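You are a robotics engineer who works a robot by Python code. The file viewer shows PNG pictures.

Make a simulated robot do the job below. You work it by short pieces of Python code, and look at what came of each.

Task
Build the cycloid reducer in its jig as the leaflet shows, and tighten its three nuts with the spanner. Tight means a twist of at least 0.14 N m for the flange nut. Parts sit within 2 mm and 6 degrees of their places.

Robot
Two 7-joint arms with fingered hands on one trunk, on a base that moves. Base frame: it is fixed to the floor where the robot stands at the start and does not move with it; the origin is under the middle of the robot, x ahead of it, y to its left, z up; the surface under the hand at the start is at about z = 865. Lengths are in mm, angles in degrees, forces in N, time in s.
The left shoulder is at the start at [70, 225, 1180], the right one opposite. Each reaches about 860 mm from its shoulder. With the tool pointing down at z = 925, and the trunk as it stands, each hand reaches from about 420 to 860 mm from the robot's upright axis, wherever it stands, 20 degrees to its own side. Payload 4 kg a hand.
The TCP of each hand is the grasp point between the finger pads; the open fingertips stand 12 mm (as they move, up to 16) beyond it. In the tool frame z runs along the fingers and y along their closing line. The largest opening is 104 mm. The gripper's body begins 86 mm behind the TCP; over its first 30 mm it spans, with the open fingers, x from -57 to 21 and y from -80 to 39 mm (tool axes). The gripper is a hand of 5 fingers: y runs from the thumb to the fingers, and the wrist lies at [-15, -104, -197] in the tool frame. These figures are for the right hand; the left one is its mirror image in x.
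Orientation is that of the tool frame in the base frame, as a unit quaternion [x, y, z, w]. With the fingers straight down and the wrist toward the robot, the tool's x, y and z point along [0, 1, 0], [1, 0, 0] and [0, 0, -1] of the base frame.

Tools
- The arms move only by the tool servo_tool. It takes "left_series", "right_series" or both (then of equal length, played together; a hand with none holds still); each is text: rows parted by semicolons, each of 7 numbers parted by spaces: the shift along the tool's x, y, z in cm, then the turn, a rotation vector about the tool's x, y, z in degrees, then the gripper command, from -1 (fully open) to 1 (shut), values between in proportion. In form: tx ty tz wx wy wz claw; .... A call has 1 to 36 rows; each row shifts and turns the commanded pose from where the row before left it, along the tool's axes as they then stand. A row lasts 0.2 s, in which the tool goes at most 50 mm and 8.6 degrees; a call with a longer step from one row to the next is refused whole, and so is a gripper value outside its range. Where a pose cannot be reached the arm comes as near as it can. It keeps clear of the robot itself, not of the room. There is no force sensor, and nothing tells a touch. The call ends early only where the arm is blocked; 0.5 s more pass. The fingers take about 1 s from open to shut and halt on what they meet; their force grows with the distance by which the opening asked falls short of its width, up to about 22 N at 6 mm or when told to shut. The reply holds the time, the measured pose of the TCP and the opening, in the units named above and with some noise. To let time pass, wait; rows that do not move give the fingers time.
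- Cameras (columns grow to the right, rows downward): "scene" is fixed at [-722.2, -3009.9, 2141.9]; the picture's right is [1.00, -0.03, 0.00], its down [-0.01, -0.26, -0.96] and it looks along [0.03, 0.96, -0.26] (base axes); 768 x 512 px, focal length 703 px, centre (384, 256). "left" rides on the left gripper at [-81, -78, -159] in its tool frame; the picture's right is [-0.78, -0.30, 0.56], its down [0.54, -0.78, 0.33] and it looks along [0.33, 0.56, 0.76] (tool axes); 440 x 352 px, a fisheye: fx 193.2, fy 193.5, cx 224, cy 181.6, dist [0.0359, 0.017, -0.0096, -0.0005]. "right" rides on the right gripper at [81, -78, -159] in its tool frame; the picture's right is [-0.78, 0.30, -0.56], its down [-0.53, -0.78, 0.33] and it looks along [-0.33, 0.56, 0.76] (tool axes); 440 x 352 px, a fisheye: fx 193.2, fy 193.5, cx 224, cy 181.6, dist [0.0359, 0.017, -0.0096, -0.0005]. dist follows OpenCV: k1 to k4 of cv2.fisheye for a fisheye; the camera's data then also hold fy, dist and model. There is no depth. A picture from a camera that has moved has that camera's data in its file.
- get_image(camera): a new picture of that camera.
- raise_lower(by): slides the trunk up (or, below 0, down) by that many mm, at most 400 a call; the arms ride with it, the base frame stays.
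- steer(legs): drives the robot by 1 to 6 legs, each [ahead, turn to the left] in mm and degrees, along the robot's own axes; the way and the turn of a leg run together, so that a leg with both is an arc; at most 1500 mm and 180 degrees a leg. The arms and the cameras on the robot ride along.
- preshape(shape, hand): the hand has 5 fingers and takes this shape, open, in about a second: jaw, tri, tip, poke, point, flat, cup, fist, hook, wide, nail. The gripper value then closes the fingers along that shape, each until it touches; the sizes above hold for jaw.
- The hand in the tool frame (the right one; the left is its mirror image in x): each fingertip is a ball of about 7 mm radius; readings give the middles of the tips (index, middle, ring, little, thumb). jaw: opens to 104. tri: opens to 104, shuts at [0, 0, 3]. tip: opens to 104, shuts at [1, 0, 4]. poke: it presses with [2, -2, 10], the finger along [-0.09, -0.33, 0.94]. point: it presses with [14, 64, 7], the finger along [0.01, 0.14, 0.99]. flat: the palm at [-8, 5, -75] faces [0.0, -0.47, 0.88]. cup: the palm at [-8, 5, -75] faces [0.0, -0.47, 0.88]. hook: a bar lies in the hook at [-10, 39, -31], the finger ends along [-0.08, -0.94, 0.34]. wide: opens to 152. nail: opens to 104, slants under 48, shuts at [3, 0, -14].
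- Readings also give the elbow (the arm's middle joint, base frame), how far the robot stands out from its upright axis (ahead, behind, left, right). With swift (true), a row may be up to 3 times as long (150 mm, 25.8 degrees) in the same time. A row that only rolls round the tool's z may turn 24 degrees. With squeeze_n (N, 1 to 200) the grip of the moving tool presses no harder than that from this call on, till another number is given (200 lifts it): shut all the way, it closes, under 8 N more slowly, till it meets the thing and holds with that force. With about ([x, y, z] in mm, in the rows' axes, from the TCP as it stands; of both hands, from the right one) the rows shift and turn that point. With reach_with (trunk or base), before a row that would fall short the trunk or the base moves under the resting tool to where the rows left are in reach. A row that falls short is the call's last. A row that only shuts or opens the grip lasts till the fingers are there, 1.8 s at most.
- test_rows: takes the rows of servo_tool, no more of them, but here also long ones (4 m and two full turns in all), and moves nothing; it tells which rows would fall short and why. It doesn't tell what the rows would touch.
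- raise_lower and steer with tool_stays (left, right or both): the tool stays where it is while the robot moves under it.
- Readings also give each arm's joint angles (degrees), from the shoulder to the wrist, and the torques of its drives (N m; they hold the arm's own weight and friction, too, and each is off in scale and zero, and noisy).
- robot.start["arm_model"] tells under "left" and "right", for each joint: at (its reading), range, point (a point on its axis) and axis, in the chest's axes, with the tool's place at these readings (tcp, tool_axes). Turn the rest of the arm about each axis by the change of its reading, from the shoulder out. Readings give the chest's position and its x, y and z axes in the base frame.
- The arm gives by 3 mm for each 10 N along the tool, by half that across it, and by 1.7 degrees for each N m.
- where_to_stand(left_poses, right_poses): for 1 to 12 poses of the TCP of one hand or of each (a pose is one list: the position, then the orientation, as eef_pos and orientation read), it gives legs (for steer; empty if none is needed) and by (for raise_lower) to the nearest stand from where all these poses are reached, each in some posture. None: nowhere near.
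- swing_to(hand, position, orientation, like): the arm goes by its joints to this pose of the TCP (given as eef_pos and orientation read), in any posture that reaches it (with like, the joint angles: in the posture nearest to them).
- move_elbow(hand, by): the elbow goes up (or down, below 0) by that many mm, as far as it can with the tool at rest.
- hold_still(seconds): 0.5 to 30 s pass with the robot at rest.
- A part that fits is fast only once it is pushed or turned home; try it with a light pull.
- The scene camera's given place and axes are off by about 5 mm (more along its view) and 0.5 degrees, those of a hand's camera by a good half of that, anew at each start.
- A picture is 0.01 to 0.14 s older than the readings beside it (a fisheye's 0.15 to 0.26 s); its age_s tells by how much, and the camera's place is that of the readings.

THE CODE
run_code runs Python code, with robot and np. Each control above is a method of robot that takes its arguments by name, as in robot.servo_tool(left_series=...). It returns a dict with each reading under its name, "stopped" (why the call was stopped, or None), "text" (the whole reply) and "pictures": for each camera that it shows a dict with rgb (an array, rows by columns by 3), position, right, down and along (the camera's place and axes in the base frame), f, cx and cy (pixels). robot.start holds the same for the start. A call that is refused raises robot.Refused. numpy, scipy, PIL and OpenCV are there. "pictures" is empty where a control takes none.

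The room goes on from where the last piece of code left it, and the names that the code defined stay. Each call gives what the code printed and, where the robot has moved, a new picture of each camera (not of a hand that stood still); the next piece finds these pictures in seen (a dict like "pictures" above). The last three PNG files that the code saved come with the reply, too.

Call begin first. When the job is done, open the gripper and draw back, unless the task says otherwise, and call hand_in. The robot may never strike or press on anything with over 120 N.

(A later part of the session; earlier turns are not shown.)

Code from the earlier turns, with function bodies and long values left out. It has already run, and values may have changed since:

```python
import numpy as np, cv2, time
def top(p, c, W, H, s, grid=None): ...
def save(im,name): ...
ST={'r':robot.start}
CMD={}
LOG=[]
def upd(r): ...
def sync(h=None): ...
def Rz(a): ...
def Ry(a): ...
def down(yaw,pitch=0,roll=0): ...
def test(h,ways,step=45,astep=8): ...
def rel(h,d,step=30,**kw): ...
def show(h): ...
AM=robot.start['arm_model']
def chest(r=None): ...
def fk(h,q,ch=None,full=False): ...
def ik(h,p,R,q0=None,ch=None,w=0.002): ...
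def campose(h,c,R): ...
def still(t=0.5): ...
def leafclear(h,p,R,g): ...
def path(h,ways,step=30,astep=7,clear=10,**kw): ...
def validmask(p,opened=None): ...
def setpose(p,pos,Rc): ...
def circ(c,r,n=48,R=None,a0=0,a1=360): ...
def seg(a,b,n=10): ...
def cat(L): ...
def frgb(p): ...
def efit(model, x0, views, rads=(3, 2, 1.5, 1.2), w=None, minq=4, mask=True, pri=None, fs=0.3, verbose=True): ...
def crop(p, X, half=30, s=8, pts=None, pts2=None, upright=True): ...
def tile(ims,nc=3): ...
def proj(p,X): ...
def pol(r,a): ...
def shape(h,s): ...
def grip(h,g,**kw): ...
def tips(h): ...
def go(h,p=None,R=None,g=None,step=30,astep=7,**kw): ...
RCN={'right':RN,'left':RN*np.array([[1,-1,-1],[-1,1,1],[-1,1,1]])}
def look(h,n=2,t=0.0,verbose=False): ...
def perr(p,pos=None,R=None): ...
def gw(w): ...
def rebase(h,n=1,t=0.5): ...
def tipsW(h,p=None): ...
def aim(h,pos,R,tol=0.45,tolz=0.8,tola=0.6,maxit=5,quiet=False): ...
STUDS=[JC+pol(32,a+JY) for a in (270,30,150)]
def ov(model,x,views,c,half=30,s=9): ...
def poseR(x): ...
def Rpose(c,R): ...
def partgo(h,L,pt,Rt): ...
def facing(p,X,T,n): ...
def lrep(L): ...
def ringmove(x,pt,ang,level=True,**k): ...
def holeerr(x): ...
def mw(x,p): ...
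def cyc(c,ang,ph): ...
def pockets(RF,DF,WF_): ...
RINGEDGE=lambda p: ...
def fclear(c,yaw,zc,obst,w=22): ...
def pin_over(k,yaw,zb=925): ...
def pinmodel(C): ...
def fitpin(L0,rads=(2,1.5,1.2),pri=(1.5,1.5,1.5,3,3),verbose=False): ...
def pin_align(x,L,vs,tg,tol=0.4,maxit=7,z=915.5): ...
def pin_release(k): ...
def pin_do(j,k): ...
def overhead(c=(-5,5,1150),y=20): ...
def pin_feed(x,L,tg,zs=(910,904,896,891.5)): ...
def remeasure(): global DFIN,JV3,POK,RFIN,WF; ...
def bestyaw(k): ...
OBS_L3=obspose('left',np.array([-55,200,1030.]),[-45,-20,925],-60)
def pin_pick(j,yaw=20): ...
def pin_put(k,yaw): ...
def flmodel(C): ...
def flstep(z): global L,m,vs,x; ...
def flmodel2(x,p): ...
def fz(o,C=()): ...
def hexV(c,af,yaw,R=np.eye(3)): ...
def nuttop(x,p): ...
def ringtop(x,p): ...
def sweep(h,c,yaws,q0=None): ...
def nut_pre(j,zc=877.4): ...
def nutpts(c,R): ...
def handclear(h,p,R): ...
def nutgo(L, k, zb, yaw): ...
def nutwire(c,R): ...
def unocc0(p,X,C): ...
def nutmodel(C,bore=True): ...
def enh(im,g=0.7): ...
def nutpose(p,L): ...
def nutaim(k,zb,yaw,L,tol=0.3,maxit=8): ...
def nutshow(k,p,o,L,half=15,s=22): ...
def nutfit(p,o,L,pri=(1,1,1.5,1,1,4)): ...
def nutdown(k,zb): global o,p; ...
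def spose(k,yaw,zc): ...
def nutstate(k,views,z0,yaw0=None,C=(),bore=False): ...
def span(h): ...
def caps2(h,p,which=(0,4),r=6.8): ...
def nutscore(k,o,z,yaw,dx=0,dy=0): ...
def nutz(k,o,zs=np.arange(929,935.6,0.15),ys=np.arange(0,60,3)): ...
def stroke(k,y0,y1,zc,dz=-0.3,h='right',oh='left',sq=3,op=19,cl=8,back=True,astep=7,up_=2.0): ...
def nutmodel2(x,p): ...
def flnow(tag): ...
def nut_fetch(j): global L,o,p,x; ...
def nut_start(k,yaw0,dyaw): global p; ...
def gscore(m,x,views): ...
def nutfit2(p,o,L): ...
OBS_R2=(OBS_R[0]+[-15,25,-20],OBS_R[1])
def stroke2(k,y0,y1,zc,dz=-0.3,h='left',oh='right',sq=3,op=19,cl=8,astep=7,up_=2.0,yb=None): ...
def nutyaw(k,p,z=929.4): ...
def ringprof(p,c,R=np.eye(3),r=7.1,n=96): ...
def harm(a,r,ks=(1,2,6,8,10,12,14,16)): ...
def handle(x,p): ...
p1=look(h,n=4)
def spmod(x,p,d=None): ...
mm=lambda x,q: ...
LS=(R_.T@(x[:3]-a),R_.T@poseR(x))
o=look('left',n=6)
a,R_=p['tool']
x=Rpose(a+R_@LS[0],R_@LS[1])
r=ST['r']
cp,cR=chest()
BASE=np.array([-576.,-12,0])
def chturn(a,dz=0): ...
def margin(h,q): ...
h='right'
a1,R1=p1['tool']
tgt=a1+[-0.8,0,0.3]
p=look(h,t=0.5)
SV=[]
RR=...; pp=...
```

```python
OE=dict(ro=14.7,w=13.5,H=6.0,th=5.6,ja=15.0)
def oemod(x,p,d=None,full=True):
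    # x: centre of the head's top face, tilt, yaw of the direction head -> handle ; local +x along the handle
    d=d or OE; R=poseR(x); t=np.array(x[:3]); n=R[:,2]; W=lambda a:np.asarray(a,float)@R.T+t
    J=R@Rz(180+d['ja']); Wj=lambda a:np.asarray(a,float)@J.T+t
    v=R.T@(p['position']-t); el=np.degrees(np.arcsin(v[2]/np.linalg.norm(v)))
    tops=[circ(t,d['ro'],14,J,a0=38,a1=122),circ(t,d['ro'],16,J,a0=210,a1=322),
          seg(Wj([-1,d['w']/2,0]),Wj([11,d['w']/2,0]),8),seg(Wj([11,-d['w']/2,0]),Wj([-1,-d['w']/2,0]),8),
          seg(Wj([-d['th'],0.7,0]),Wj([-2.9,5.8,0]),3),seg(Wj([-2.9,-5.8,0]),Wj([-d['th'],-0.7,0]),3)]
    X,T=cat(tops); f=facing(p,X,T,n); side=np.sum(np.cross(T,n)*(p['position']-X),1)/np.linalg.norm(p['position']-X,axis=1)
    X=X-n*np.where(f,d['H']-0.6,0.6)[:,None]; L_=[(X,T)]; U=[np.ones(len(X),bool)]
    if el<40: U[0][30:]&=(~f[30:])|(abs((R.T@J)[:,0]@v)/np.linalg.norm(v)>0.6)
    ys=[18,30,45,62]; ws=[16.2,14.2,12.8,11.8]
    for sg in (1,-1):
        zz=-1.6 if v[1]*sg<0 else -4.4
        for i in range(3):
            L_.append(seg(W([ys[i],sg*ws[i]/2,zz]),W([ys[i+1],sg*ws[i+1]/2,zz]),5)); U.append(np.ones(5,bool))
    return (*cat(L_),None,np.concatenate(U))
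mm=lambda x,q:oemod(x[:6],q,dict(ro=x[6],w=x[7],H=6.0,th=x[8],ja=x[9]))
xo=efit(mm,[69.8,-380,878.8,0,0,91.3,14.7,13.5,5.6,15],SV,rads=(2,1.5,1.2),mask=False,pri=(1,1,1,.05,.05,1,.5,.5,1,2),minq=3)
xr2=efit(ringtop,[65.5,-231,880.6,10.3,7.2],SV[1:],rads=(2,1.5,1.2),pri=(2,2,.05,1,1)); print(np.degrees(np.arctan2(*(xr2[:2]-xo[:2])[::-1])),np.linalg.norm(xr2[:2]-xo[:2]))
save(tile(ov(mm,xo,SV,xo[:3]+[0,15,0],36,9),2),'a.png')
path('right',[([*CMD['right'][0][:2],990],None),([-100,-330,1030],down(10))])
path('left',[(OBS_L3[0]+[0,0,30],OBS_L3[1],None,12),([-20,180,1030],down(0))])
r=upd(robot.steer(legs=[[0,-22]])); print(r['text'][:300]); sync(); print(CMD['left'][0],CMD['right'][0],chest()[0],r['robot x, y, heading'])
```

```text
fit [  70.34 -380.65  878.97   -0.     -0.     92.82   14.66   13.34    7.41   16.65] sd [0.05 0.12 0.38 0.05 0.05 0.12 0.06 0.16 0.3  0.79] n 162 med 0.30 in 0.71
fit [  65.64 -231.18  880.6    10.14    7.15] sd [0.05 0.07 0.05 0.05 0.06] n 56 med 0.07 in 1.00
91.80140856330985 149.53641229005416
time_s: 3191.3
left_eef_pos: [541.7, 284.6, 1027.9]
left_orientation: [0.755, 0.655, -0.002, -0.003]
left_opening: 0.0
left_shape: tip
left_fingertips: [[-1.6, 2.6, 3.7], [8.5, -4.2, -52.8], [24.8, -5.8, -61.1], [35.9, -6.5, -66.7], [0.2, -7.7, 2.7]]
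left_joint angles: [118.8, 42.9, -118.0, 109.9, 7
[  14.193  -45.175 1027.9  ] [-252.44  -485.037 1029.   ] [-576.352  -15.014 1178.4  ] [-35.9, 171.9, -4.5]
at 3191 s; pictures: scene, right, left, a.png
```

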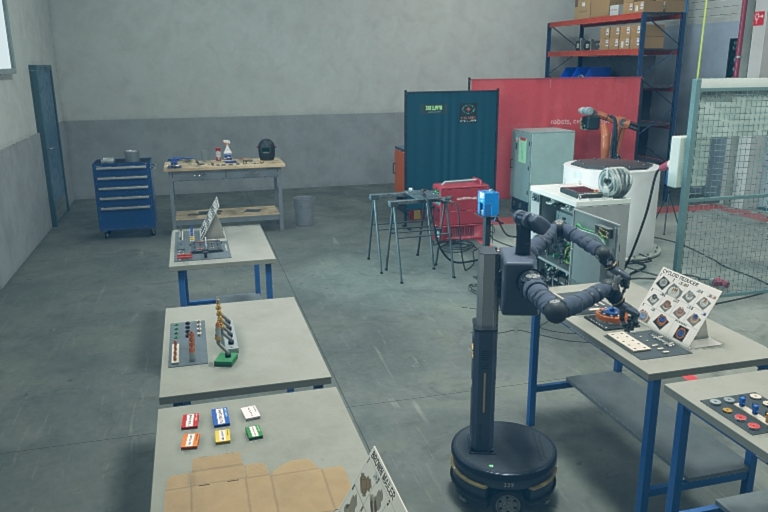

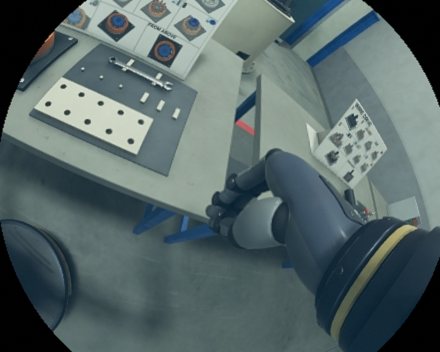

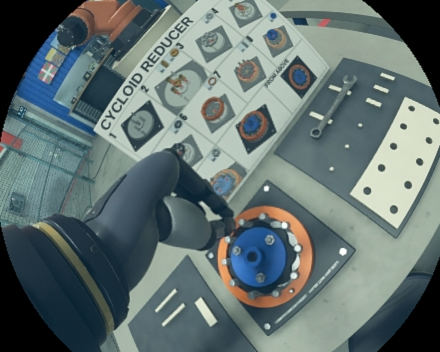

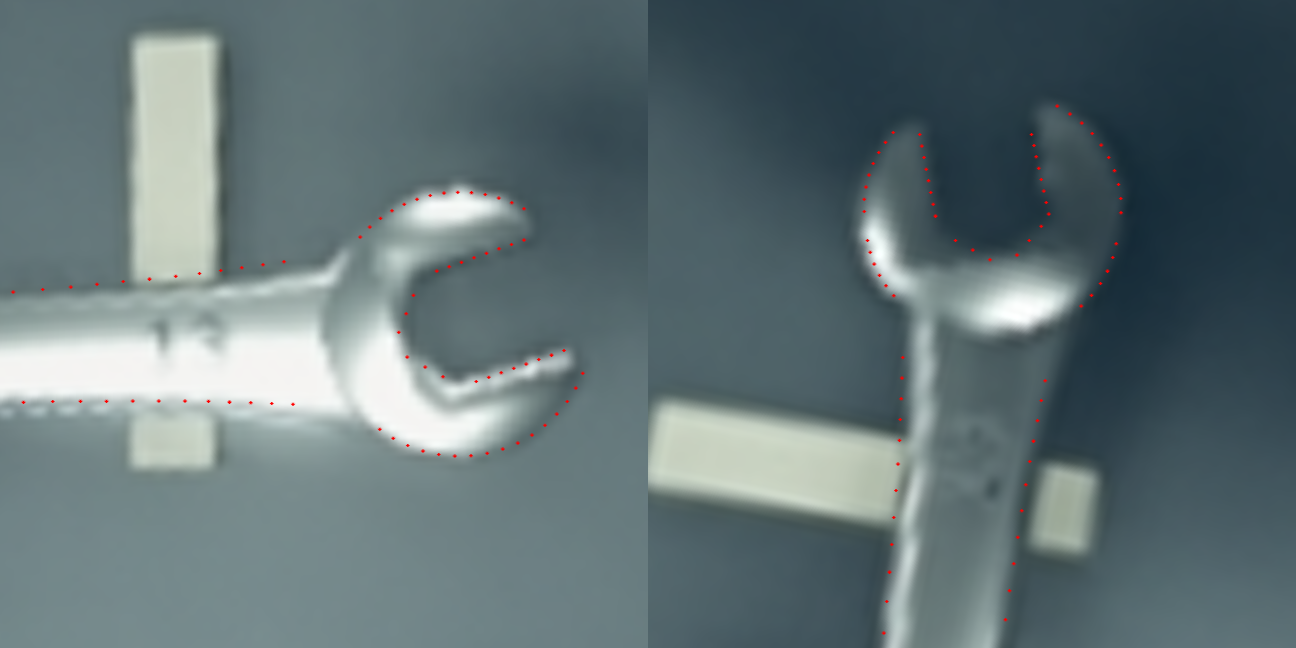

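```python
p=look('left',n=3,verbose=True)
OE=dict(ro=14.66,w=13.4,H=6.0,th=6.8,ja=15.0,off=2.0,dw=0.0)
def oemod(x,p,d=None):
    d=d or OE; R=poseR(x); t=np.array(x[:3]); n=R[:,2]; W=lambda a:np.asarray(a,float)@R.T+t
    J=R@Rz(180+d['ja']); Wj=lambda a:np.asarray(a,float)@J.T+t
    v=R.T@(p['position']-t); el=np.degrees(np.arcsin(v[2]/np.linalg.norm(v)))
    tops=[circ(t,d['ro'],14,J,a0=38,a1=122),circ(t,d['ro'],16,J,a0=210,a1=322),
          seg(Wj([-1,d['w']/2,0]),Wj([10,d['w']/2,0]),8),seg(Wj([10,-d['w']/2,0]),Wj([-1,-d['w']/2,0]),8),
          seg(Wj([-d['th'],0.7,0]),Wj([-d['th']+2.9,5.8,0]),3),seg(Wj([-d['th']+2.9,-5.8,0]),Wj([-d['th'],-0.7,0]),3)]
    X,T=cat(tops); f=facing(p,X,T,n)
    X=X-n*np.where(f,d['H']-0.6,0.6)[:,None]; L_=[(X,T)]; U=[np.ones(len(X),bool)]
    if el<40: U[0][30:]&=(~f[30:])|(abs((R.T@J)[:,0]@v)/np.linalg.norm(v)>0.6)
    ys=[18,30,45,62]; ws=np.array([16.2,14.2,12.8,11.8])+d['dw']
    for sg in (1,-1):
        zz=-1.6 if v[1]*sg<0 else -4.4
        for i in range(3):
            L_.append(seg(W([ys[i],d['off']+sg*ws[i]/2,zz]),W([ys[i+1],d['off']+sg*ws[i+1]/2,zz]),5)); U.append(np.ones(5,bool))
    return (*cat(L_),None,np.concatenate(U))
mm=lambda x,q:oemod(x[:6],q,dict(ro=x[6],w=x[7],H=6.0,th=x[8],ja=x[9],off=x[10],dw=x[11]))
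xo=efit(mm,[70.3,-380.6,878.9,0,0,91.0,14.66,13.4,6.8,15,2.0,0.3],SV,rads=(1.5,1.2,1.0),mask=False,pri=(1,1,.3,.05,.05,.1,.5,.5,1,3,1,1),minq=3)
save(tile(ov(mm,xo,SV,xo[:3]+[0,15,0],36,9),2),'a.png')
h='left'; SPY=-299.; SPX=65.64+(SPY+231.18)*(-np.tan(np.radians(1.0))); R=down(1.0,-2.5); SP_T=np.array([SPX,SPY,875.6])-R@[0,-0.3,3.5]
print(SPX,test(h,[([20,-200,1000],down(-5)),(SP_T+[0,0,60],R),(SP_T,R)]))
```

```text
loc 1438 pts 63 edges 361 med 0.09 in 0.98 d [ 0.16  0.54 -0.15 -0.02 -0.02 -0.07] sd [0.17 0.15 0.14]
fit [  70.39 -380.72  878.97    0.     -0.     91.     14.64   13.31    7.24   18.3     1.59   -1.14] sd [0.06 0.12 0.25 0.05 0.05 0.09 0.06 0.16 0.2  0.88 0.1  0.1 ] n 162 med 0.21 in 0.81
66.82380250343172 every row is in reach
left fingertips at the last pose, as now bent (base frame): [[658.0, 52.0, 876.0], [646.0, 59.0, 933.0], [640.0, 75.0, 941.0], [636.0, 85.0, 946.0], [647.0, 51.0, 877.0]]
at 3191 s; pictures: scene, a.png
```

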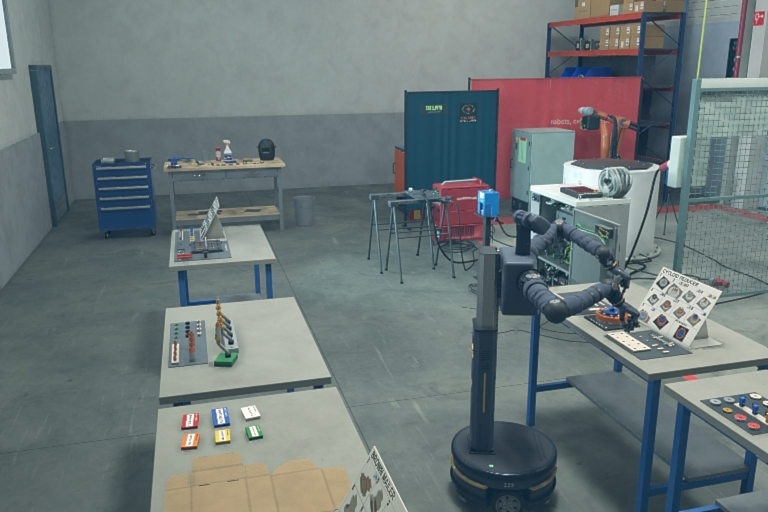

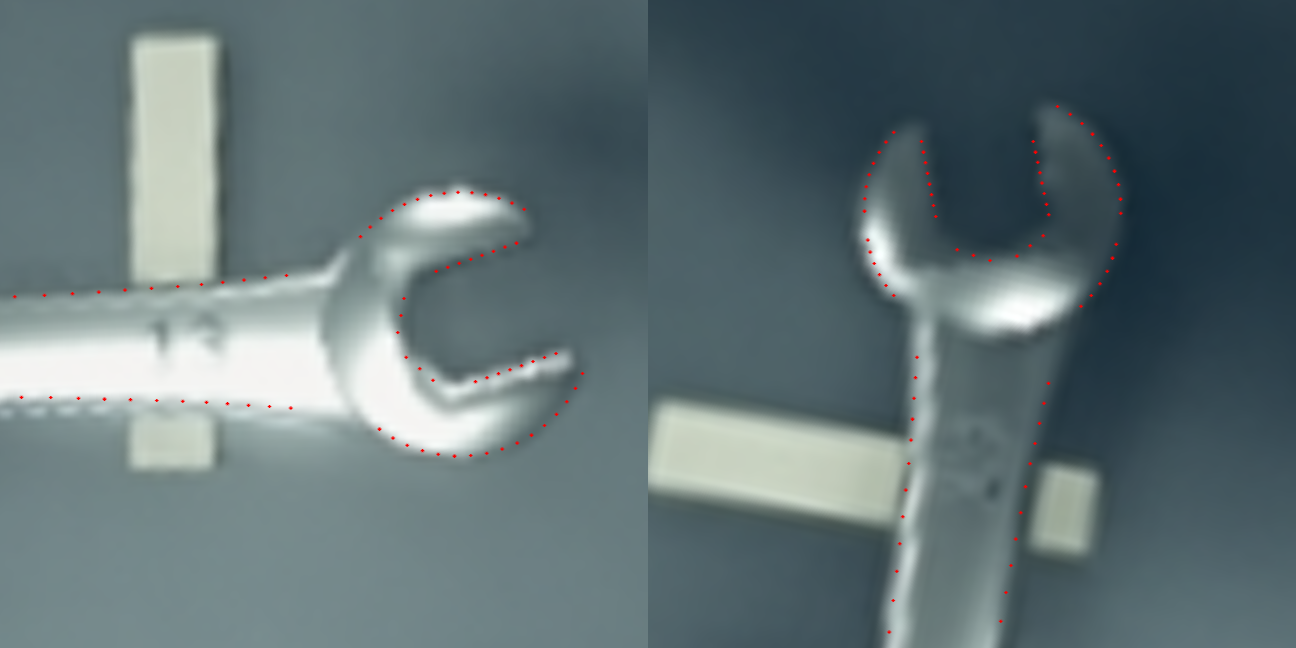

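```python
OE=dict(ro=14.65,w=13.4,H=6.0,th=7.2,ja=16.5,off=1.9,dw=0.1)
SPX=67.05; SP_T=np.array([SPX,SPY,875.6])-R@[0,-0.3,3.5]; SP_RL=R.copy(); SP_TL=SP_T.copy()
path(h,[([20,-200,1000],down(-5)),(SP_T+[-40,0,100],R)])
shape(h,'tri'); grip(h,gw(24),squeeze_n=6); still(); print(tips(h).tolist())
go(h,SP_T+[0,0,30],R,step=15); aim(h,SP_T+[0,0,30],R,tol=1,tolz=1.5); show(h)
go(h,SP_T+[0,0,3.5],step=4); aim(h,SP_T+[0,0,3.5],R,tol=0.6,tolz=0.8,maxit=4)
go(h,SP_T,step=1.5); p0=look(h,t=0.5,n=4); print('at',*perr(p0,SP_T,R)); print(np.round(tipsW(h,p0)[[0,1,4]]-[SPX,SPY,0],1))
x=np.array([70.39,-380.72,878.97,0,0,91.0]); m_=oemod(x,p0)
save(crop(p0,[SPX,-340,877],65,8,m_[0][m_[3]]),'a.png')
```

```text
[[-8.9, 19.2, 4.0], [9.0, 19.8, 3.4], [24.0, -6.9, -56.8], [35.4, -8.0, -61.6], [-0.1, -19.9, 2.7]]
aim left 2 [-0.07  0.56 -0.47] [-0.24  0.05 -0.22]
left pos [  66.9 -298.5  907.4] err [-0.27 -0.11 -1.24] [-0.08  0.04  0.  ] open 25.2 q [83.8, -9.1, -94.9, 44.2, 49.2, -73.7, 81.7] t 3202.5
aim left 0 [ 0.53 -0.09  0.73] [-0.24  0.04 -0.23]
at [ 0.76  -0.649 -0.055] [-0.262  0.08  -0.215]
[[ 20.4  -9.3 875.9]
 [ 20.7   8.6 876.5]
 [-18.9  -1.  875.5]]
at 3206 s; pictures: scene, left, a.png
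```

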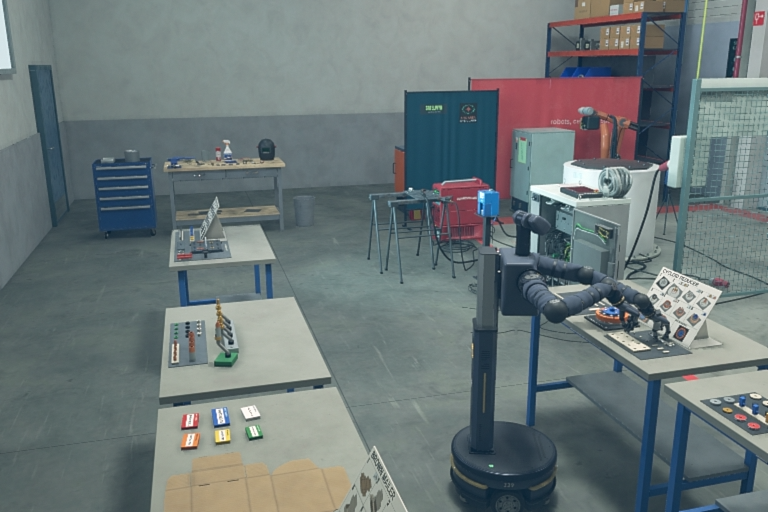

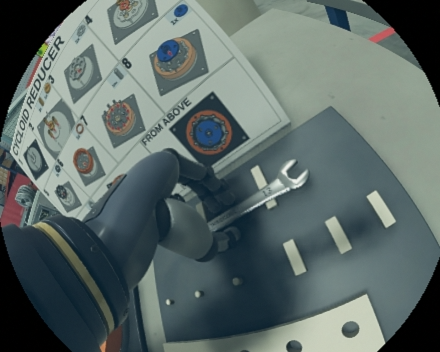

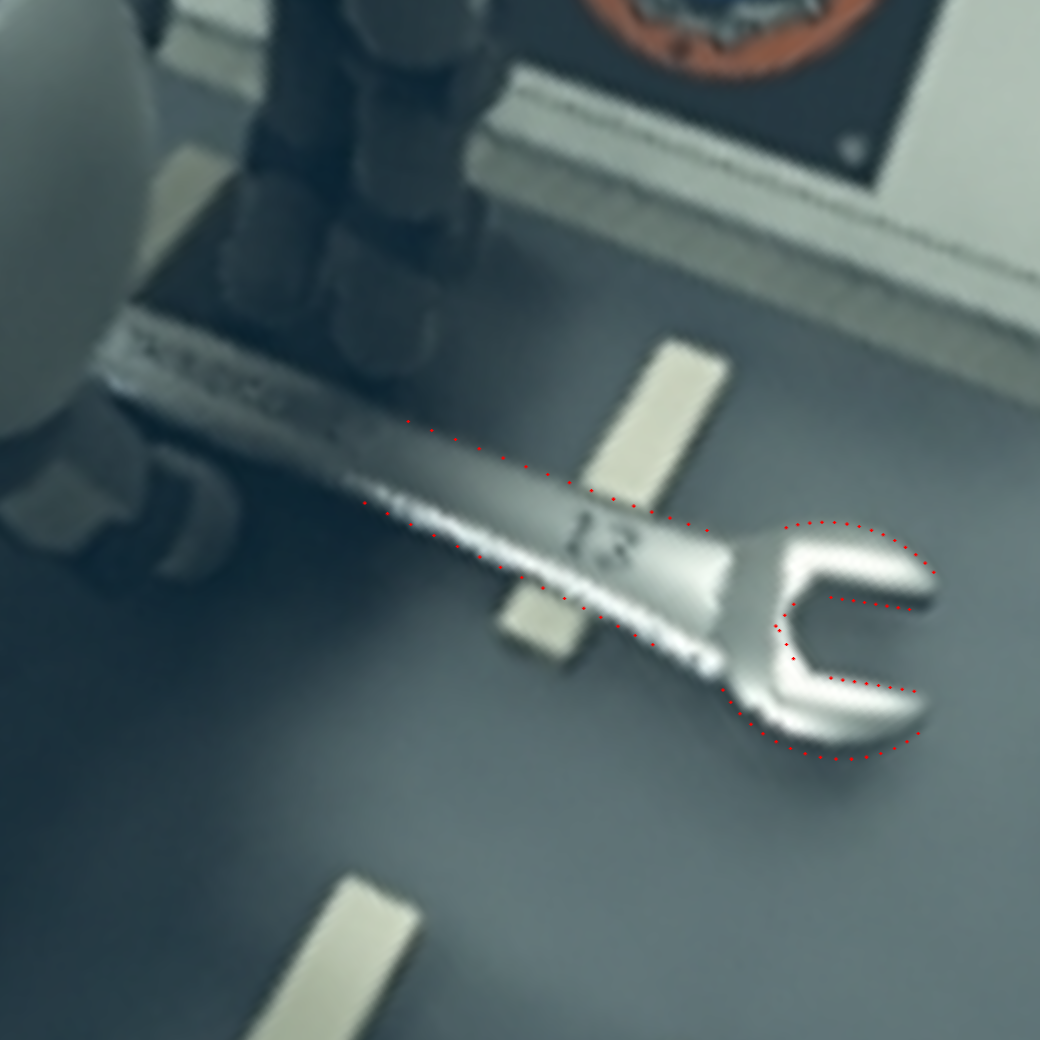

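```python
grip(h,1,squeeze_n=6); still(); p1=look(h,n=4); print(tips(h)[[0,1,4]].tolist())
x1=efit(oemod,x,[p1],rads=(2,1.5,1.2),mask=False,pri=(2,2,.2,.2,.2,3),minq=3); a,R_=p1['tool']; LS=(R_.T@(x1[:3]-a),R_.T@poseR(x1)); print(np.round(LS[0],2)); SP_PICK=p1['tool']; LS0=LS
rel(h,[0,0,7],step=2)
for i in range(3):
    p2=look(h,n=3,t=1.5); a,R_=p2['tool']; x2=efit(oemod,Rpose(a+R_@LS[0],R_@LS[1]),[p2],rads=(3,2,1.2),mask=False,pri=(2,2,3,3,3,3),minq=3,verbose=False); print(np.round(x2,2),np.round(R_.T@(x2[:3]-a),2),tips(h)[[0,1,4]].tolist())
LS=(R_.T@(x2[:3]-a),R_.T@poseR(x2))
save(tile(ov(oemod,x1,[p1],x1[:3]+[0,20,0],42,7.8)+ov(oemod,x2,[p2],x2[:3]+[0,20,0],42,7.8),2),'a.png')
```

```text
[[-10.2, 11.1, 4.8], [8.9, 11.3, 3.9], [0.0, -13.8, 3.1]]
fit [  70.74 -379.79  878.97   -0.02   -0.05   91.99] sd [0.12 0.14 0.2  0.2  0.2  0.21] n 59 med 0.28 in 0.68
[-80.7    2.07   1.18]
[  71.12 -378.91  884.66   -3.34    0.39   92.76] [-78.34   1.73   0.42] [[-10.2, 10.6, 4.8], [8.1, 11.4, 3.9], [0.0, -13.3, 3.8]]
[  71.63 -378.73  883.73   -4.      1.54   92.57] [-78.2    2.19   1.42] [[-10.2, 10.6, 4.8], [8.1, 11.4, 3.9], [-1.4, -12.0, 4.1]]
[  71.55 -378.77  885.36   -4.27    2.42   93.27] [-78.24   2.17  -0.25] [[-10.2, 10.6, 4.8], [8.1, 11.4, 3.9], [-1.4, -12.0, 4.1]]
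at 3213 s; pictures: scene, left, a.png
```

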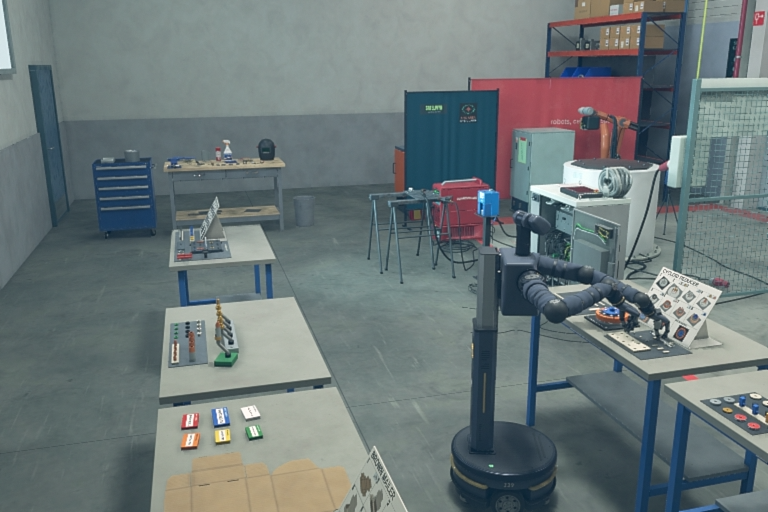

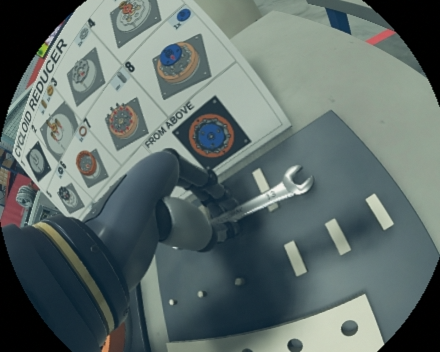

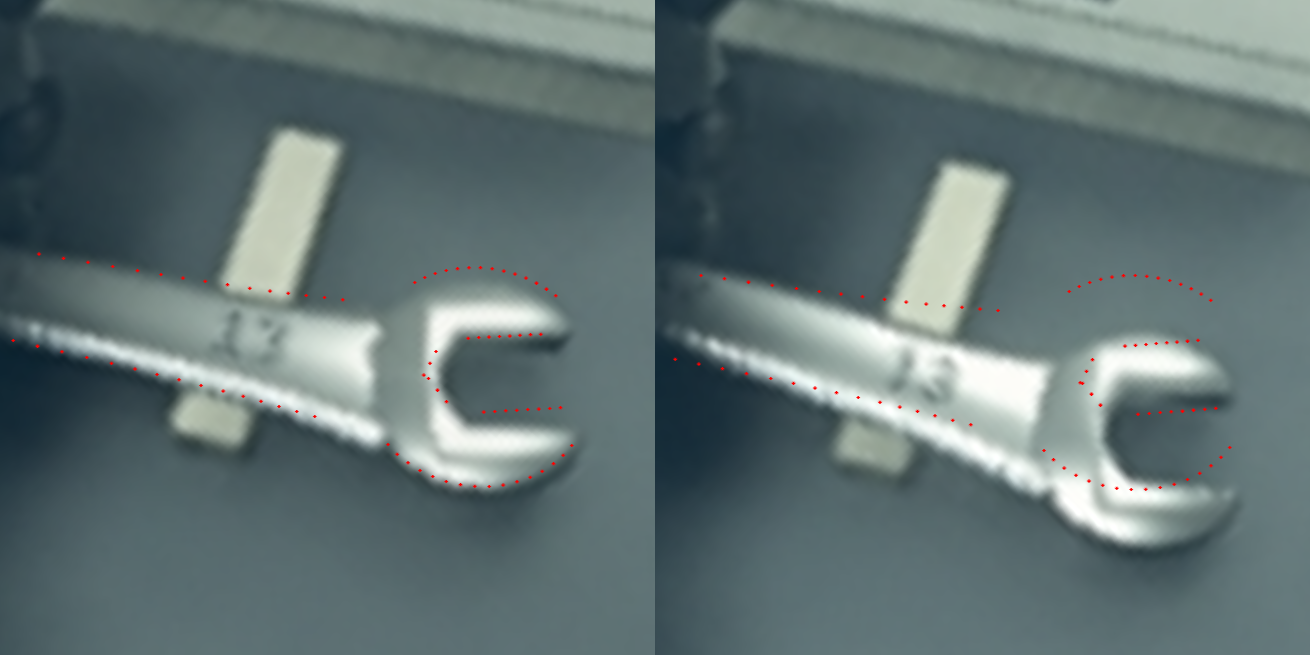

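```python
Rr=down(25,-40); pp,RR=campose('right',[-130,-440,990],Rr); print(np.round(pp),handclear('right',pp,RR),ik('right',pp,RR))
print(test('right',[(pp+[-60,-20,60],RR),(pp,RR)]))
q=dict(LOG[-1]); q=dict(SV[0]); setpose(q,np.array([-130,-440,990.]),RCN['right']@RR.T); print(proj(q,[[70,-380,880],[67,-299,880],[65,-231,880]]))
```

```text
[  51. -445.  918.] (905.5, 333.1, 86.0) (array([ 70.9,  43.9, -88.6,  62.8,  -1.1,  23.7,  77.8]), 0.0)
every row is in reach
right fingertips at the last pose, as now bent (base frame): [[673.0, -83.0, 918.0], [683.0, -98.0, 918.0], [656.0, -142.0, 966.0], [659.0, -154.0, 969.0], [673.0, -94.0, 913.0]]
[[164.335 198.617]
 [120.961 157.172]
 [ 93.729 128.681]]
at 3213 s; pictures: scene
```

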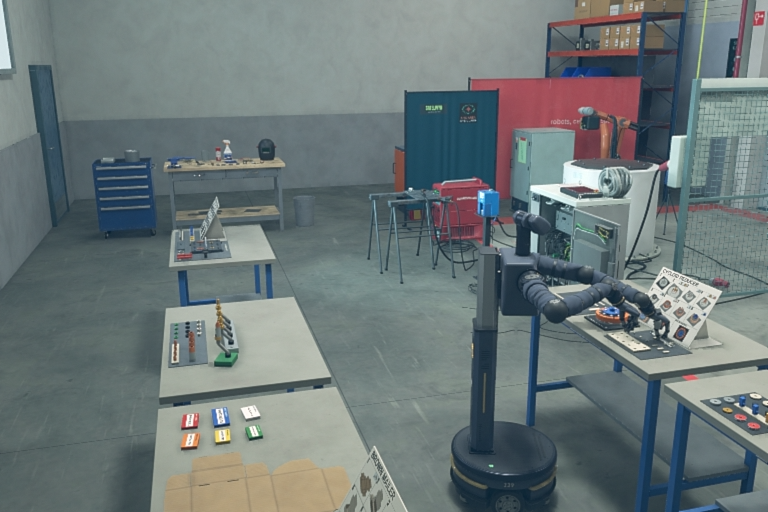

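```python
Rr=down(20,-18); pp,RR=campose('right',[-170,-450,1040],Rr); print(np.round(pp),handclear('right',pp,RR),ik('right',pp,RR))
path('right',[(pp+[-60,0,70],RR),(pp,RR,None,15)])
o=look('right',t=0.5,n=4,verbose=True); p=look('left',n=4); print(tips('left')[[0,1,4]].tolist())
def sscore(model,x,views):
    tot=0
    for v in views:
        X,T,_,U=model(x,v); X,T=X[U],T[U]; u=proj(v,X); t=proj(v,X+0.05*T)-u; t/=np.maximum(np.linalg.norm(t,axis=1,keepdims=True),1e-9); n=np.stack([-t[:,1],t[:,0]],1)
        f=lambda m_:cv2.remap(frgb(v),m_[None,:,0].astype(np.float32),m_[None,:,1].astype(np.float32),cv2.INTER_LINEAR)[0]
        tot+=np.mean(np.sqrt(np.linalg.norm(f(u+0.7*n)-f(u-0.7*n),axis=1)))
    return tot
def sptrack(p,views,L0,ry=8,rp=(-4,14),verbose=True):
    a,R=p['tool']; g=np.array([0,-0.5,3.8]); out=[]
    for yw in np.arange(-ry,ry+.1,0.6):
        for pt_ in np.arange(rp[0],rp[1]+.1,0.9):
            D=Rz(yw)@Ry(pt_); x=Rpose(a+R@(g+D@(L0[0]-g)),R@D@L0[1]); out.append((sscore(oemod,x,views),yw,pt_,x))
    out.sort(key=lambda t:-t[0]); best=None
    for s_,yw,pt_,x in out[:4]:
        x=efit(oemod,x,views,rads=(1.5,1.2,1.0),mask=False,pri=(1.5,1.5,1.5,1.5,1.5,1),minq=3,verbose=False); s2=sscore(oemod,x,views)
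        if verbose: print('  %.2f yaw %.1f droop %.1f -> %.2f'%(s_,yw,pt_,s2),np.round(x,2))
        if best is None or s2>best[0]: best=(s2,x)
    x=best[1]; return x,(R.T@(x[:3]-a),R.T@poseR(x))
print((Ry(5)@[-80,0,0]))
x,LS=sptrack(p,[p,o],LS0); print(np.round(LS[0],2))
save(tile(ov(oemod,x,[p,o],x[:3]+[0,35,0],60,5.5),2),'a.png')
```

```text
[ -26. -484.  913.] (900.9, 366.6, 158.9) (array([ 54.7,  50.3, -52.9,  78.6,  89.8, -42.3, -28.2]), 0.0)
loc 1448 pts 40 edges 179 med 0.11 in 0.99 d [-0.36 -0.17  0.04 -0.03  0.1   0.03] sd [0.12 0.14 0.25]
[[-10.2, 10.6, 4.8], [8.1, 11.4, 3.9], [-1.4, -12.0, 4.1]]
[-79.696   0.      6.972]
  15.55 yaw 2.2 droop 5.9 -> 16.37 [  69.27 -381.23  876.2     6.74    5.07   90.33]
  15.48 yaw 2.8 droop 5.0 -> 16.38 [  69.18 -381.28  876.29    6.49    4.95   90.06]
  15.31 yaw 2.8 droop 4.1 -> 16.30 [  69.15 -381.25  876.44    6.27    4.15   89.92]
  15.28 yaw 1.6 droop 5.9 -> 16.29 [  69.33 -381.2   876.27    6.86    4.04   90.77]
[-81.27  -0.98   9.38]
at 3217 s; pictures: scene, right, a.png
```

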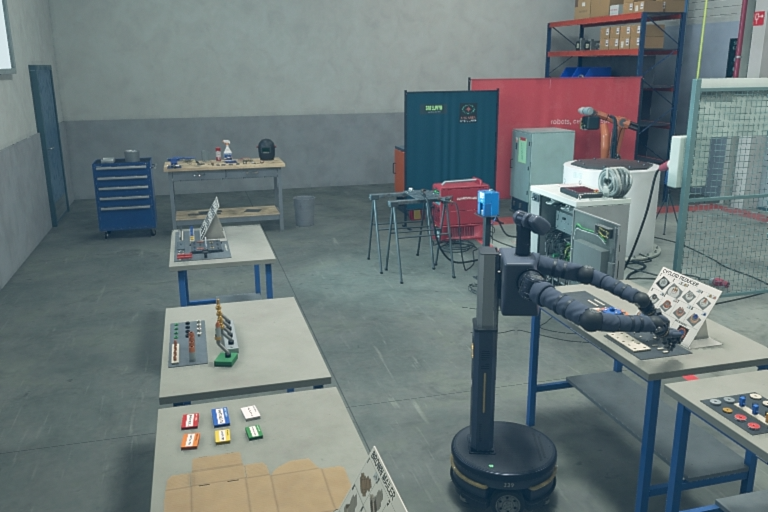

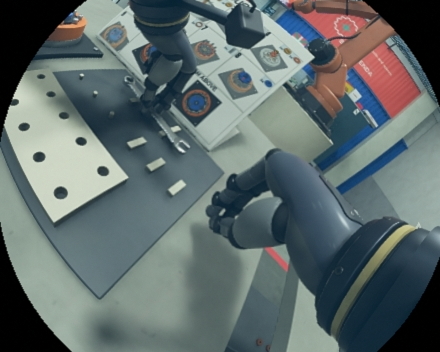

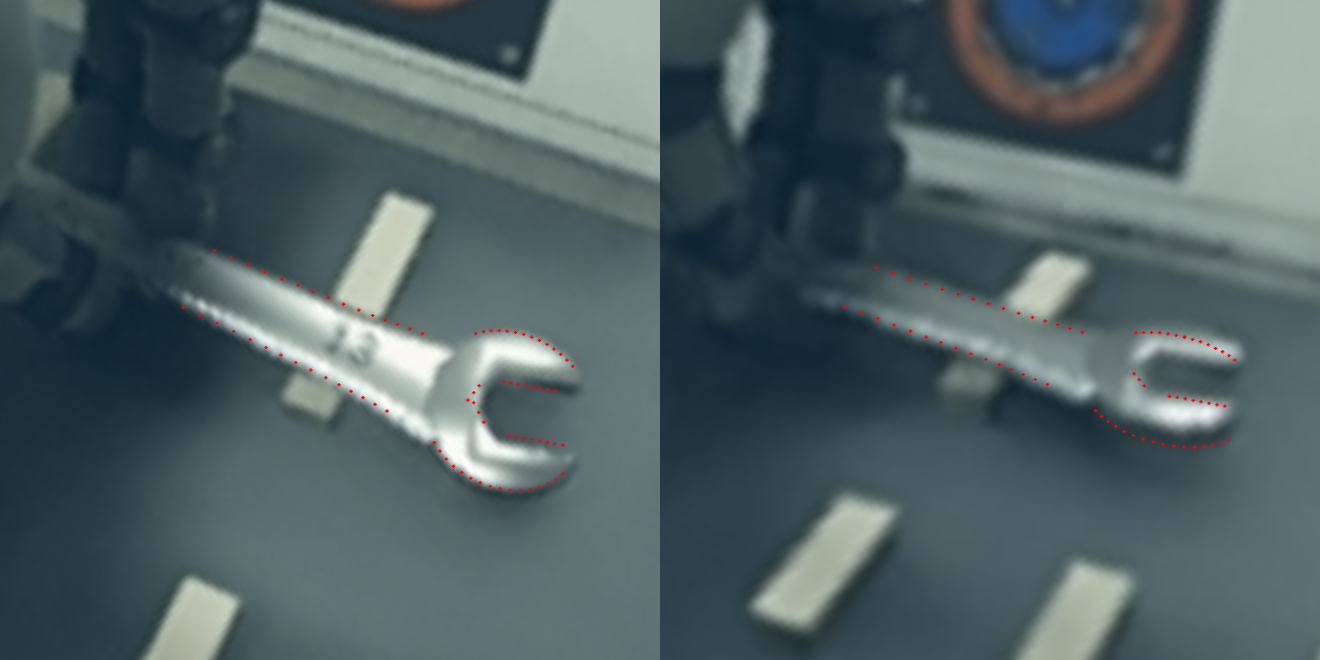

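```python
h='left'; go(h,SP_PICK[0]+[0,0,0.3],step=1.5); still(); grip(h,gw(24)); still(); rel(h,[0,0,4],step=2)
p=look(h,t=0.5,n=4); o=look('right',n=4)
best=None
for dx in (-3,0,3):
    x=efit(oemod,[70.4+dx,-380.7,878.97,0,0,91+dx*0.5],[p,o],rads=(2,1.5,1.2),mask=False,pri=(3,3,.1,.1,.1,3),minq=3,verbose=False); s_=sscore(oemod,x,[p,o]); print(round(s_,2),np.round(x,2))
    if best is None or s_>best[0]: best=(s_,x)
x=best[1]; XS=x.copy()
g=x[:3]+poseR(x)@[67.5,OE['off'],0]; R=down(x[5]-90,-2.5); SP_T=np.array([g[0],g[1],875.4])-R@[0,-0.5,3.5]; print(g)
go(h,SP_T+[0,0,3.5],R,step=4); aim(h,SP_T+[0,0,3.5],R,tol=0.5,tolz=0.8,maxit=5)
go(h,SP_T,step=1.5); p0=look(h,t=0.5,n=4); print('at',*perr(p0,SP_T,R)); print(np.round(tipsW(h,p0)[[0,1,4]]-[g[0],g[1],0],1))
o=look('right',n=4); save(tile(ov(oemod,x,[p0,o],x[:3]+[0,35,0],60,5.5),2),'a.png')
```

```text
14.54 [  66.15 -382.08  878.89    0.01    0.03   85.87]
13.95 [  68.45 -382.02  878.95    0.04   -0.     89.23]
11.43 [  72.54 -380.05  878.92    0.01   -0.02   93.21]
[  69.125 -314.618  878.906]
aim left 2 [-0.36 -0.34  0.13] [ 0.28 -0.2   0.12]
at [-0.006 -0.252  0.361] [ 0.268 -0.158  0.136]
[[ 18.6 -11.  876.3]
 [ 20.5   6.5 876.2]
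 [-18.6   1.3 875.2]]
at 3228 s; pictures: scene, left, a.png
```

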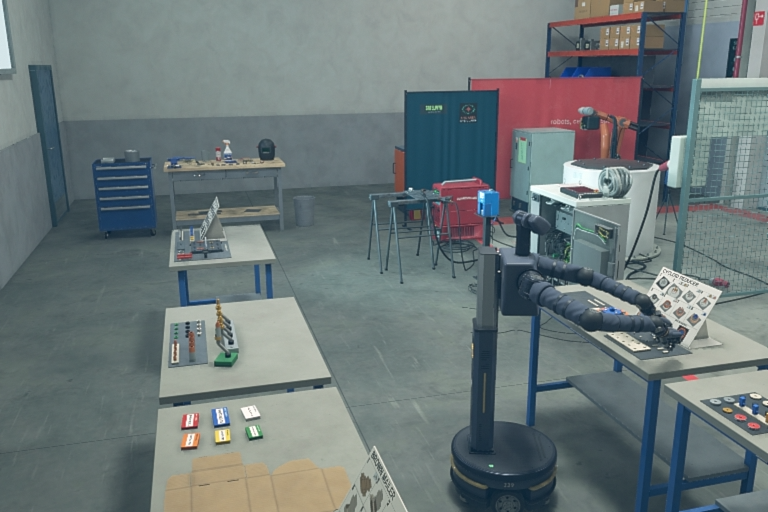

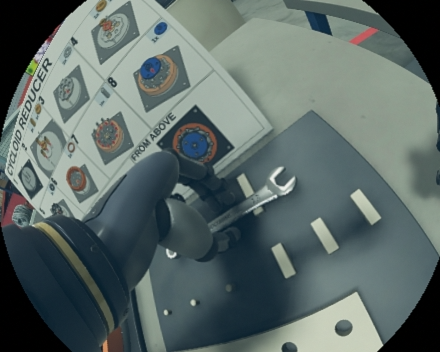

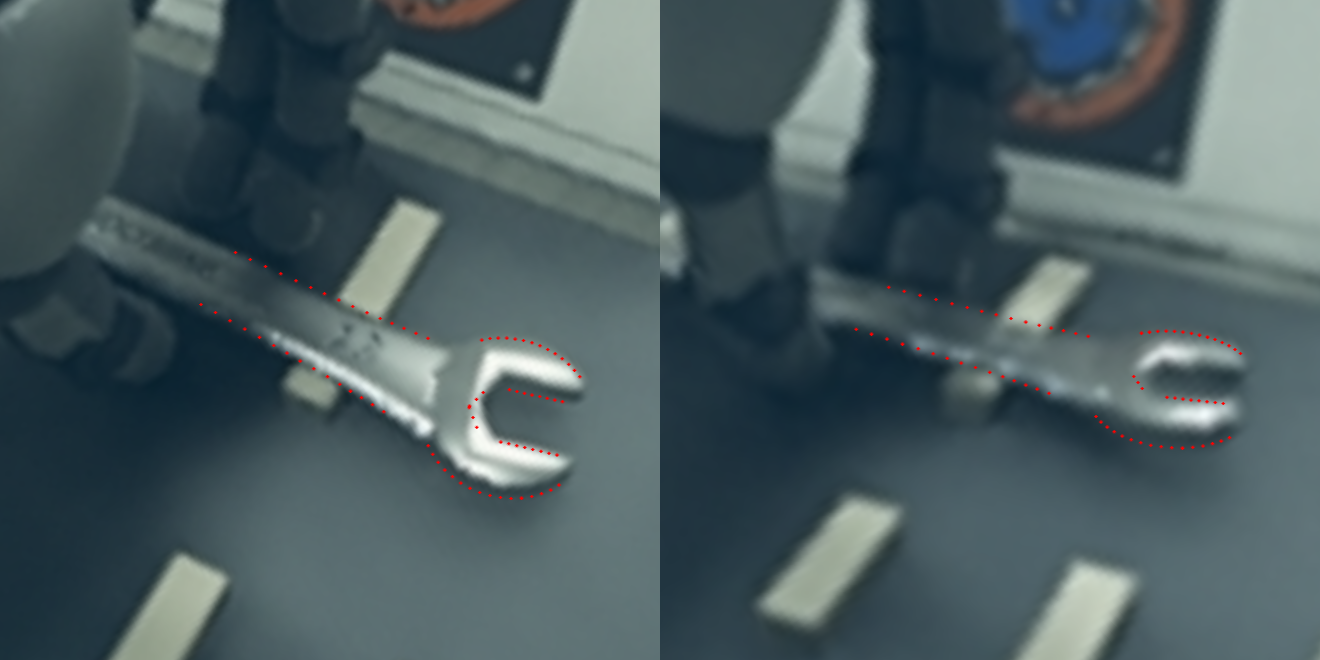

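```python
def oemod(x,p,d=None):
    d=d or OE; R=poseR(x); t=np.array(x[:3]); n=R[:,2]; W=lambda a:np.asarray(a,float)@R.T+t
    J=R@Rz(180+d['ja']); Wj=lambda a:np.asarray(a,float)@J.T+t
    v=R.T@(p['position']-t); el=np.degrees(np.arcsin(v[2]/np.linalg.norm(v)))
    tops=[circ(t,d['ro'],14,J,a0=38,a1=122),circ(t,d['ro'],16,J,a0=210,a1=322),
          seg(Wj([-1,d['w']/2,0]),Wj([10,d['w']/2,0]),8),seg(Wj([10,-d['w']/2,0]),Wj([-1,-d['w']/2,0]),8),
          seg(Wj([-d['th'],0.7,0]),Wj([-d['th']+2.9,5.8,0]),3),seg(Wj([-d['th']+2.9,-5.8,0]),Wj([-d['th'],-0.7,0]),3)]
    X,T=cat(tops); f=facing(p,X,T,n); ins=d.get('ins',1.3)
    X=X-n*np.where(f,d['H']-ins,ins)[:,None]; L_=[(X,T)]; U=[np.ones(len(X),bool)]
    if el<40: U[0][30:]&=(~f[30:])|(abs((R.T@J)[:,0]@v)/np.linalg.norm(v)>0.6)
    ys=[18,30,42,52]; ws=np.array([16.2,14.2,13.0,12.3])+d['dw']
    for sg in (1,-1):
        zz=-2.0 if v[1]*sg<0 else -4.0
        for i in range(3):
            L_.append(seg(W([ys[i],d['off']+sg*ws[i]/2,zz]),W([ys[i+1],d['off']+sg*ws[i+1]/2,zz]),5)); U.append(np.ones(5,bool))
    return (*cat(L_),None,np.concatenate(U))
CMD[h]=p0['tool']; rel(h,[-0.5,0,-0.9],step=1.1)
grip(h,1,squeeze_n=6); still(); p1=look(h,n=4); o=look('right',n=4); print(tips(h)[[0,1,4]].tolist(),np.round(tipsW(h,p1)[[0,1,4],2],1))
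a,R_=p1['tool']; L0=(R_.T@(x[:3]-a),R_.T@poseR(x)); x1,LS0=sptrack(p1,[p1,o],L0,ry=4,rp=(-1,1)); SP_PICK=p1['tool']; print(np.round(LS0[0],2))
ims=ov(oemod,x1,[p1,o],x1[:3]+[0,25,0],50,6.6)
rel(h,[0,0,8],step=2); still(3)
p=look(h,n=4); o=look('right',n=4); x,LS=sptrack(p,[p,o],LS0,ry=4,rp=(-8,8)); print(np.round(LS[0],2),tips(h)[[0,1,4]].tolist())
save(tile(ims+ov(oemod,x,[p,o],x[:3]+[0,25,0],50,6.6),2),'a.png')
```

```text
[[-7.6, 11.6, 4.2], [8.3, 10.4, 4.4], [0.0, -12.9, 3.6]] [875.7 875.5 875.2]
  14.77 yaw -2.8 droop -0.1 -> 14.68 [  71.45 -381.44  876.28    2.8    -0.78   90.76]
  14.68 yaw -3.4 droop 0.8 -> 14.59 [  71.54 -381.41  876.25    3.04   -1.31   90.98]
  14.54 yaw -2.2 droop -1.0 -> 15.07 [  69.2  -381.49  880.03   -2.2     7.42   87.84]
  14.26 yaw -2.8 droop 0.8 -> 14.41 [  69.03 -382.93  877.87    1.16    0.18   87.84]
[-67.13   4.87  -0.74]
  15.91 yaw 0.8 droop 1.0 -> 16.11 [  68.64 -382.45  884.88   -3.87    8.55   86.34]
  15.78 yaw 1.4 droop 0.1 -> 16.13 [  68.58 -382.46  884.93   -4.02    8.61   86.14]
  15.64 yaw 0.2 droop 1.9 -> 16.13 [  68.68 -382.46  884.83   -3.55    8.64   86.86]
  15.40 yaw 2.0 droop -0.8 -> 16.14 [  68.49 -382.5   885.06   -4.32    8.71   85.82]
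[-67.5    3.98  -0.15] [[-7.6, 11.6, 4.2], [8.3, 10.4, 4.4], [-0.2, -12.4, 3.9]]
at 3234 s; pictures: scene, left, a.png
```

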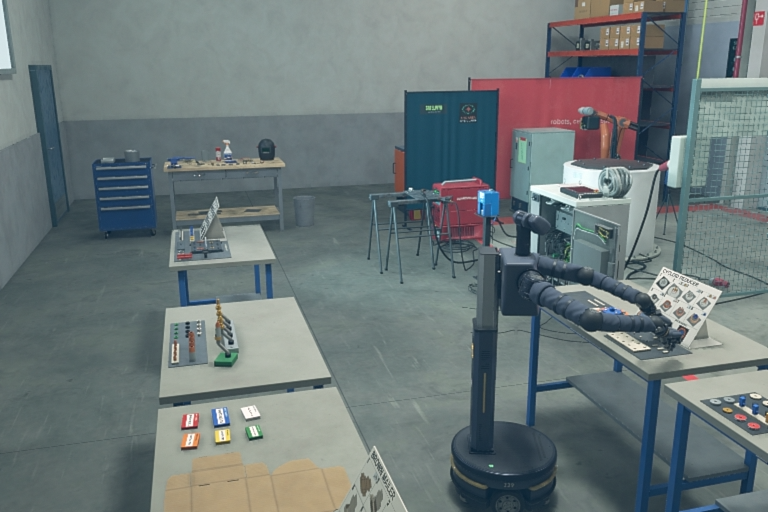

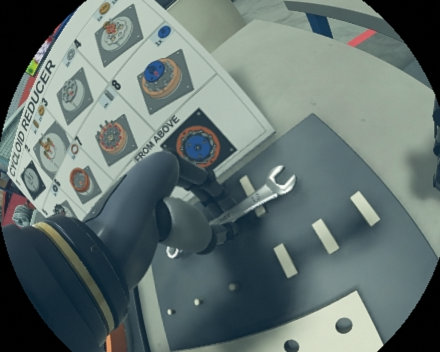

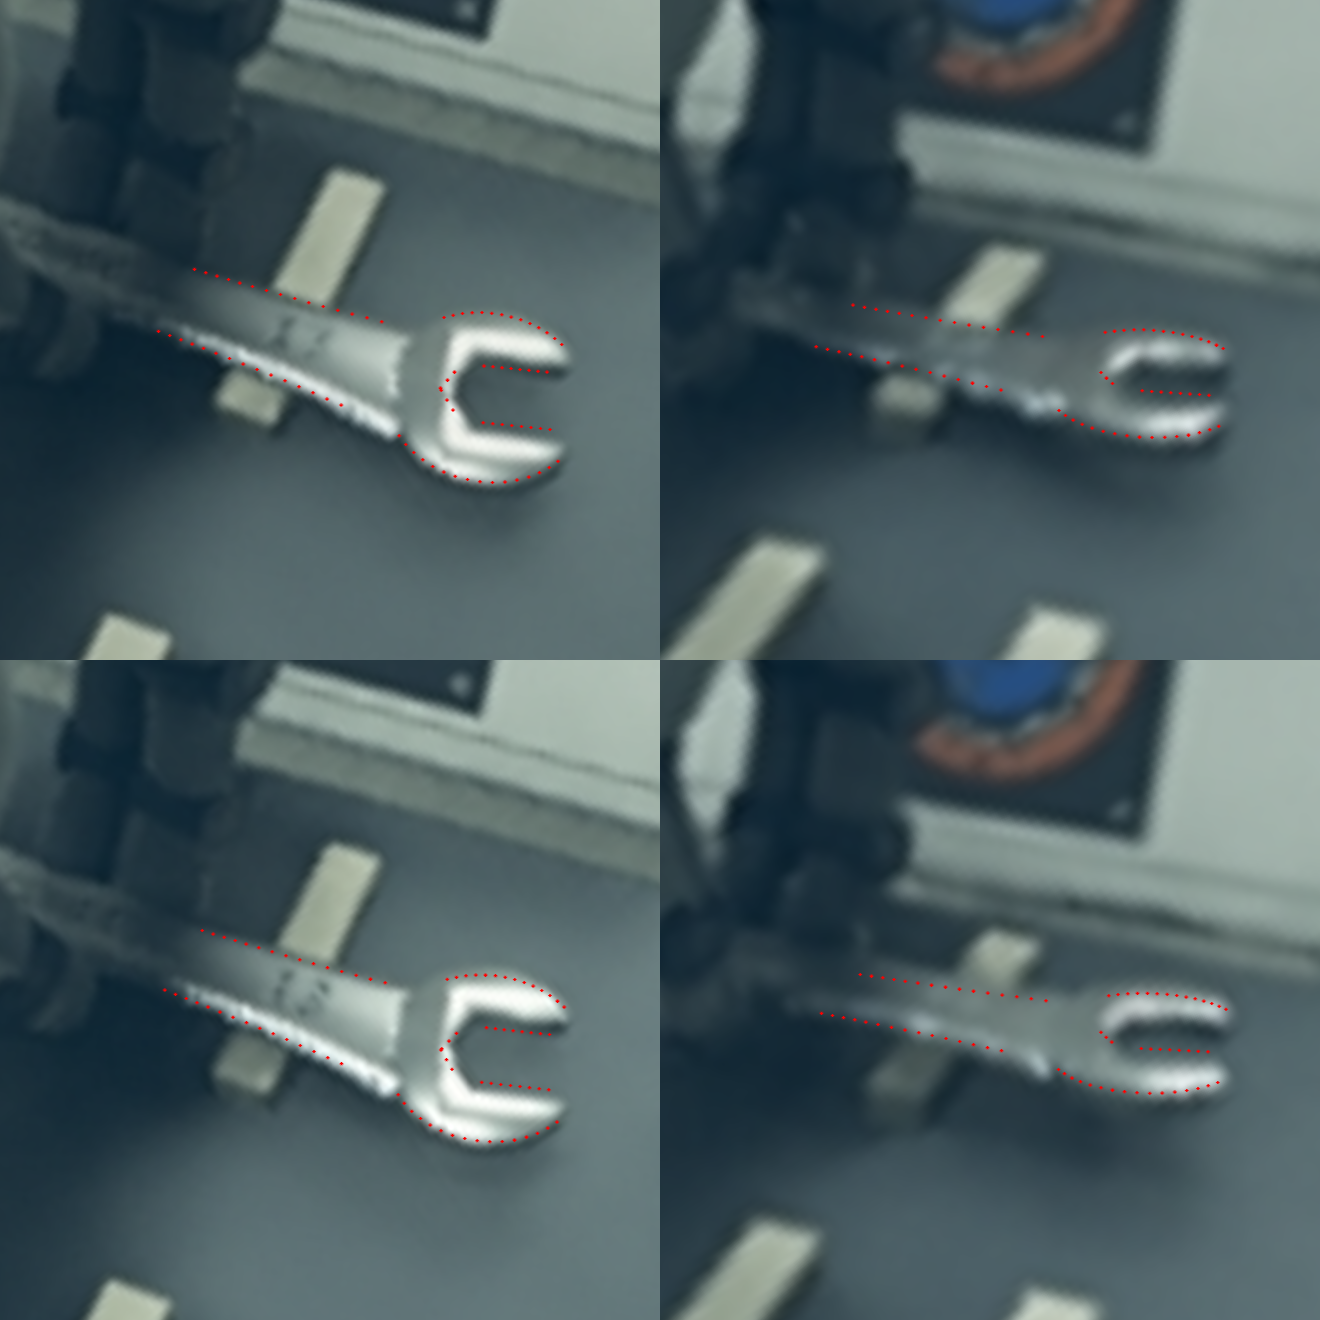

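```python
h='left'; rel(h,[0,0,12],step=3); go(h,CMD[h][0]+[-35,0,70],step=8)
pp,RR=partgo(h,LS,[*STUDS[1],975],Rz(100)); RR=down(10,-2.5)
path(h,[([10,-120,975],down(0,-2.5)),([10,75,975],RR)],step=12,astep=2); print(tips(h)[[0,1,4]].tolist())
def obs_search(hh,cs,targets,yaws,pitches,rolls=(0,),q0=None,keep=8,avoid=None):
    out=[]; q=dict(LOG[-1]); q['cam']=hh
    for c in cs:
        for y in yaws:
            for pt_ in pitches:
                for ro in rolls:
                    Rr=down(y,pt_,ro); pp,_=campose(hh,c,Rr); setpose(q,np.array(c,float),RCN[hh]@Rr.T); u=proj(q,targets)
                    rad=np.hypot(*(u-[224,181.6]).T).max()
                    if rad>175 or u[:,1].min()<25 or u[:,1].max()>327: continue
                    if not all(validmask(q,False)[int(b),int(a)] for a,b in u): continue
                    hc=handclear(hh,pp,Rr)
                    if hc[0]<892 or hc[1]<25 or hc[2]<20: continue
                    if avoid is not None and not avoid(pp,Rr): continue
                    qq,e=ik(hh,pp,Rr,q0)
                    if e>0.1 or qq[5]>-25: continue
                    out.append((margin(hh,qq),c,y,pt_,ro,np.round(pp),round(rad),qq,round(fk(hh,qq,full=True)[2][3:6,2].min())))
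    out.sort(key=lambda t:-t[0]); return out[:keep]
TG=np.array([[*s_,928] for s_ in STUDS])
for r_ in obs_search('right',[(-50,-200,1000),(-90,-180,1000)],TG,range(10,90,15),(-25,-35,-45),(-20,0,20),avoid=lambda p_,R_:p_[1]<-130): print(r_)
```

```text
[[-8.0, 11.9, 4.2], [8.4, 10.6, 3.8], [-0.1, -12.6, 2.9]]
at 3245 s; pictures: scene, left
```

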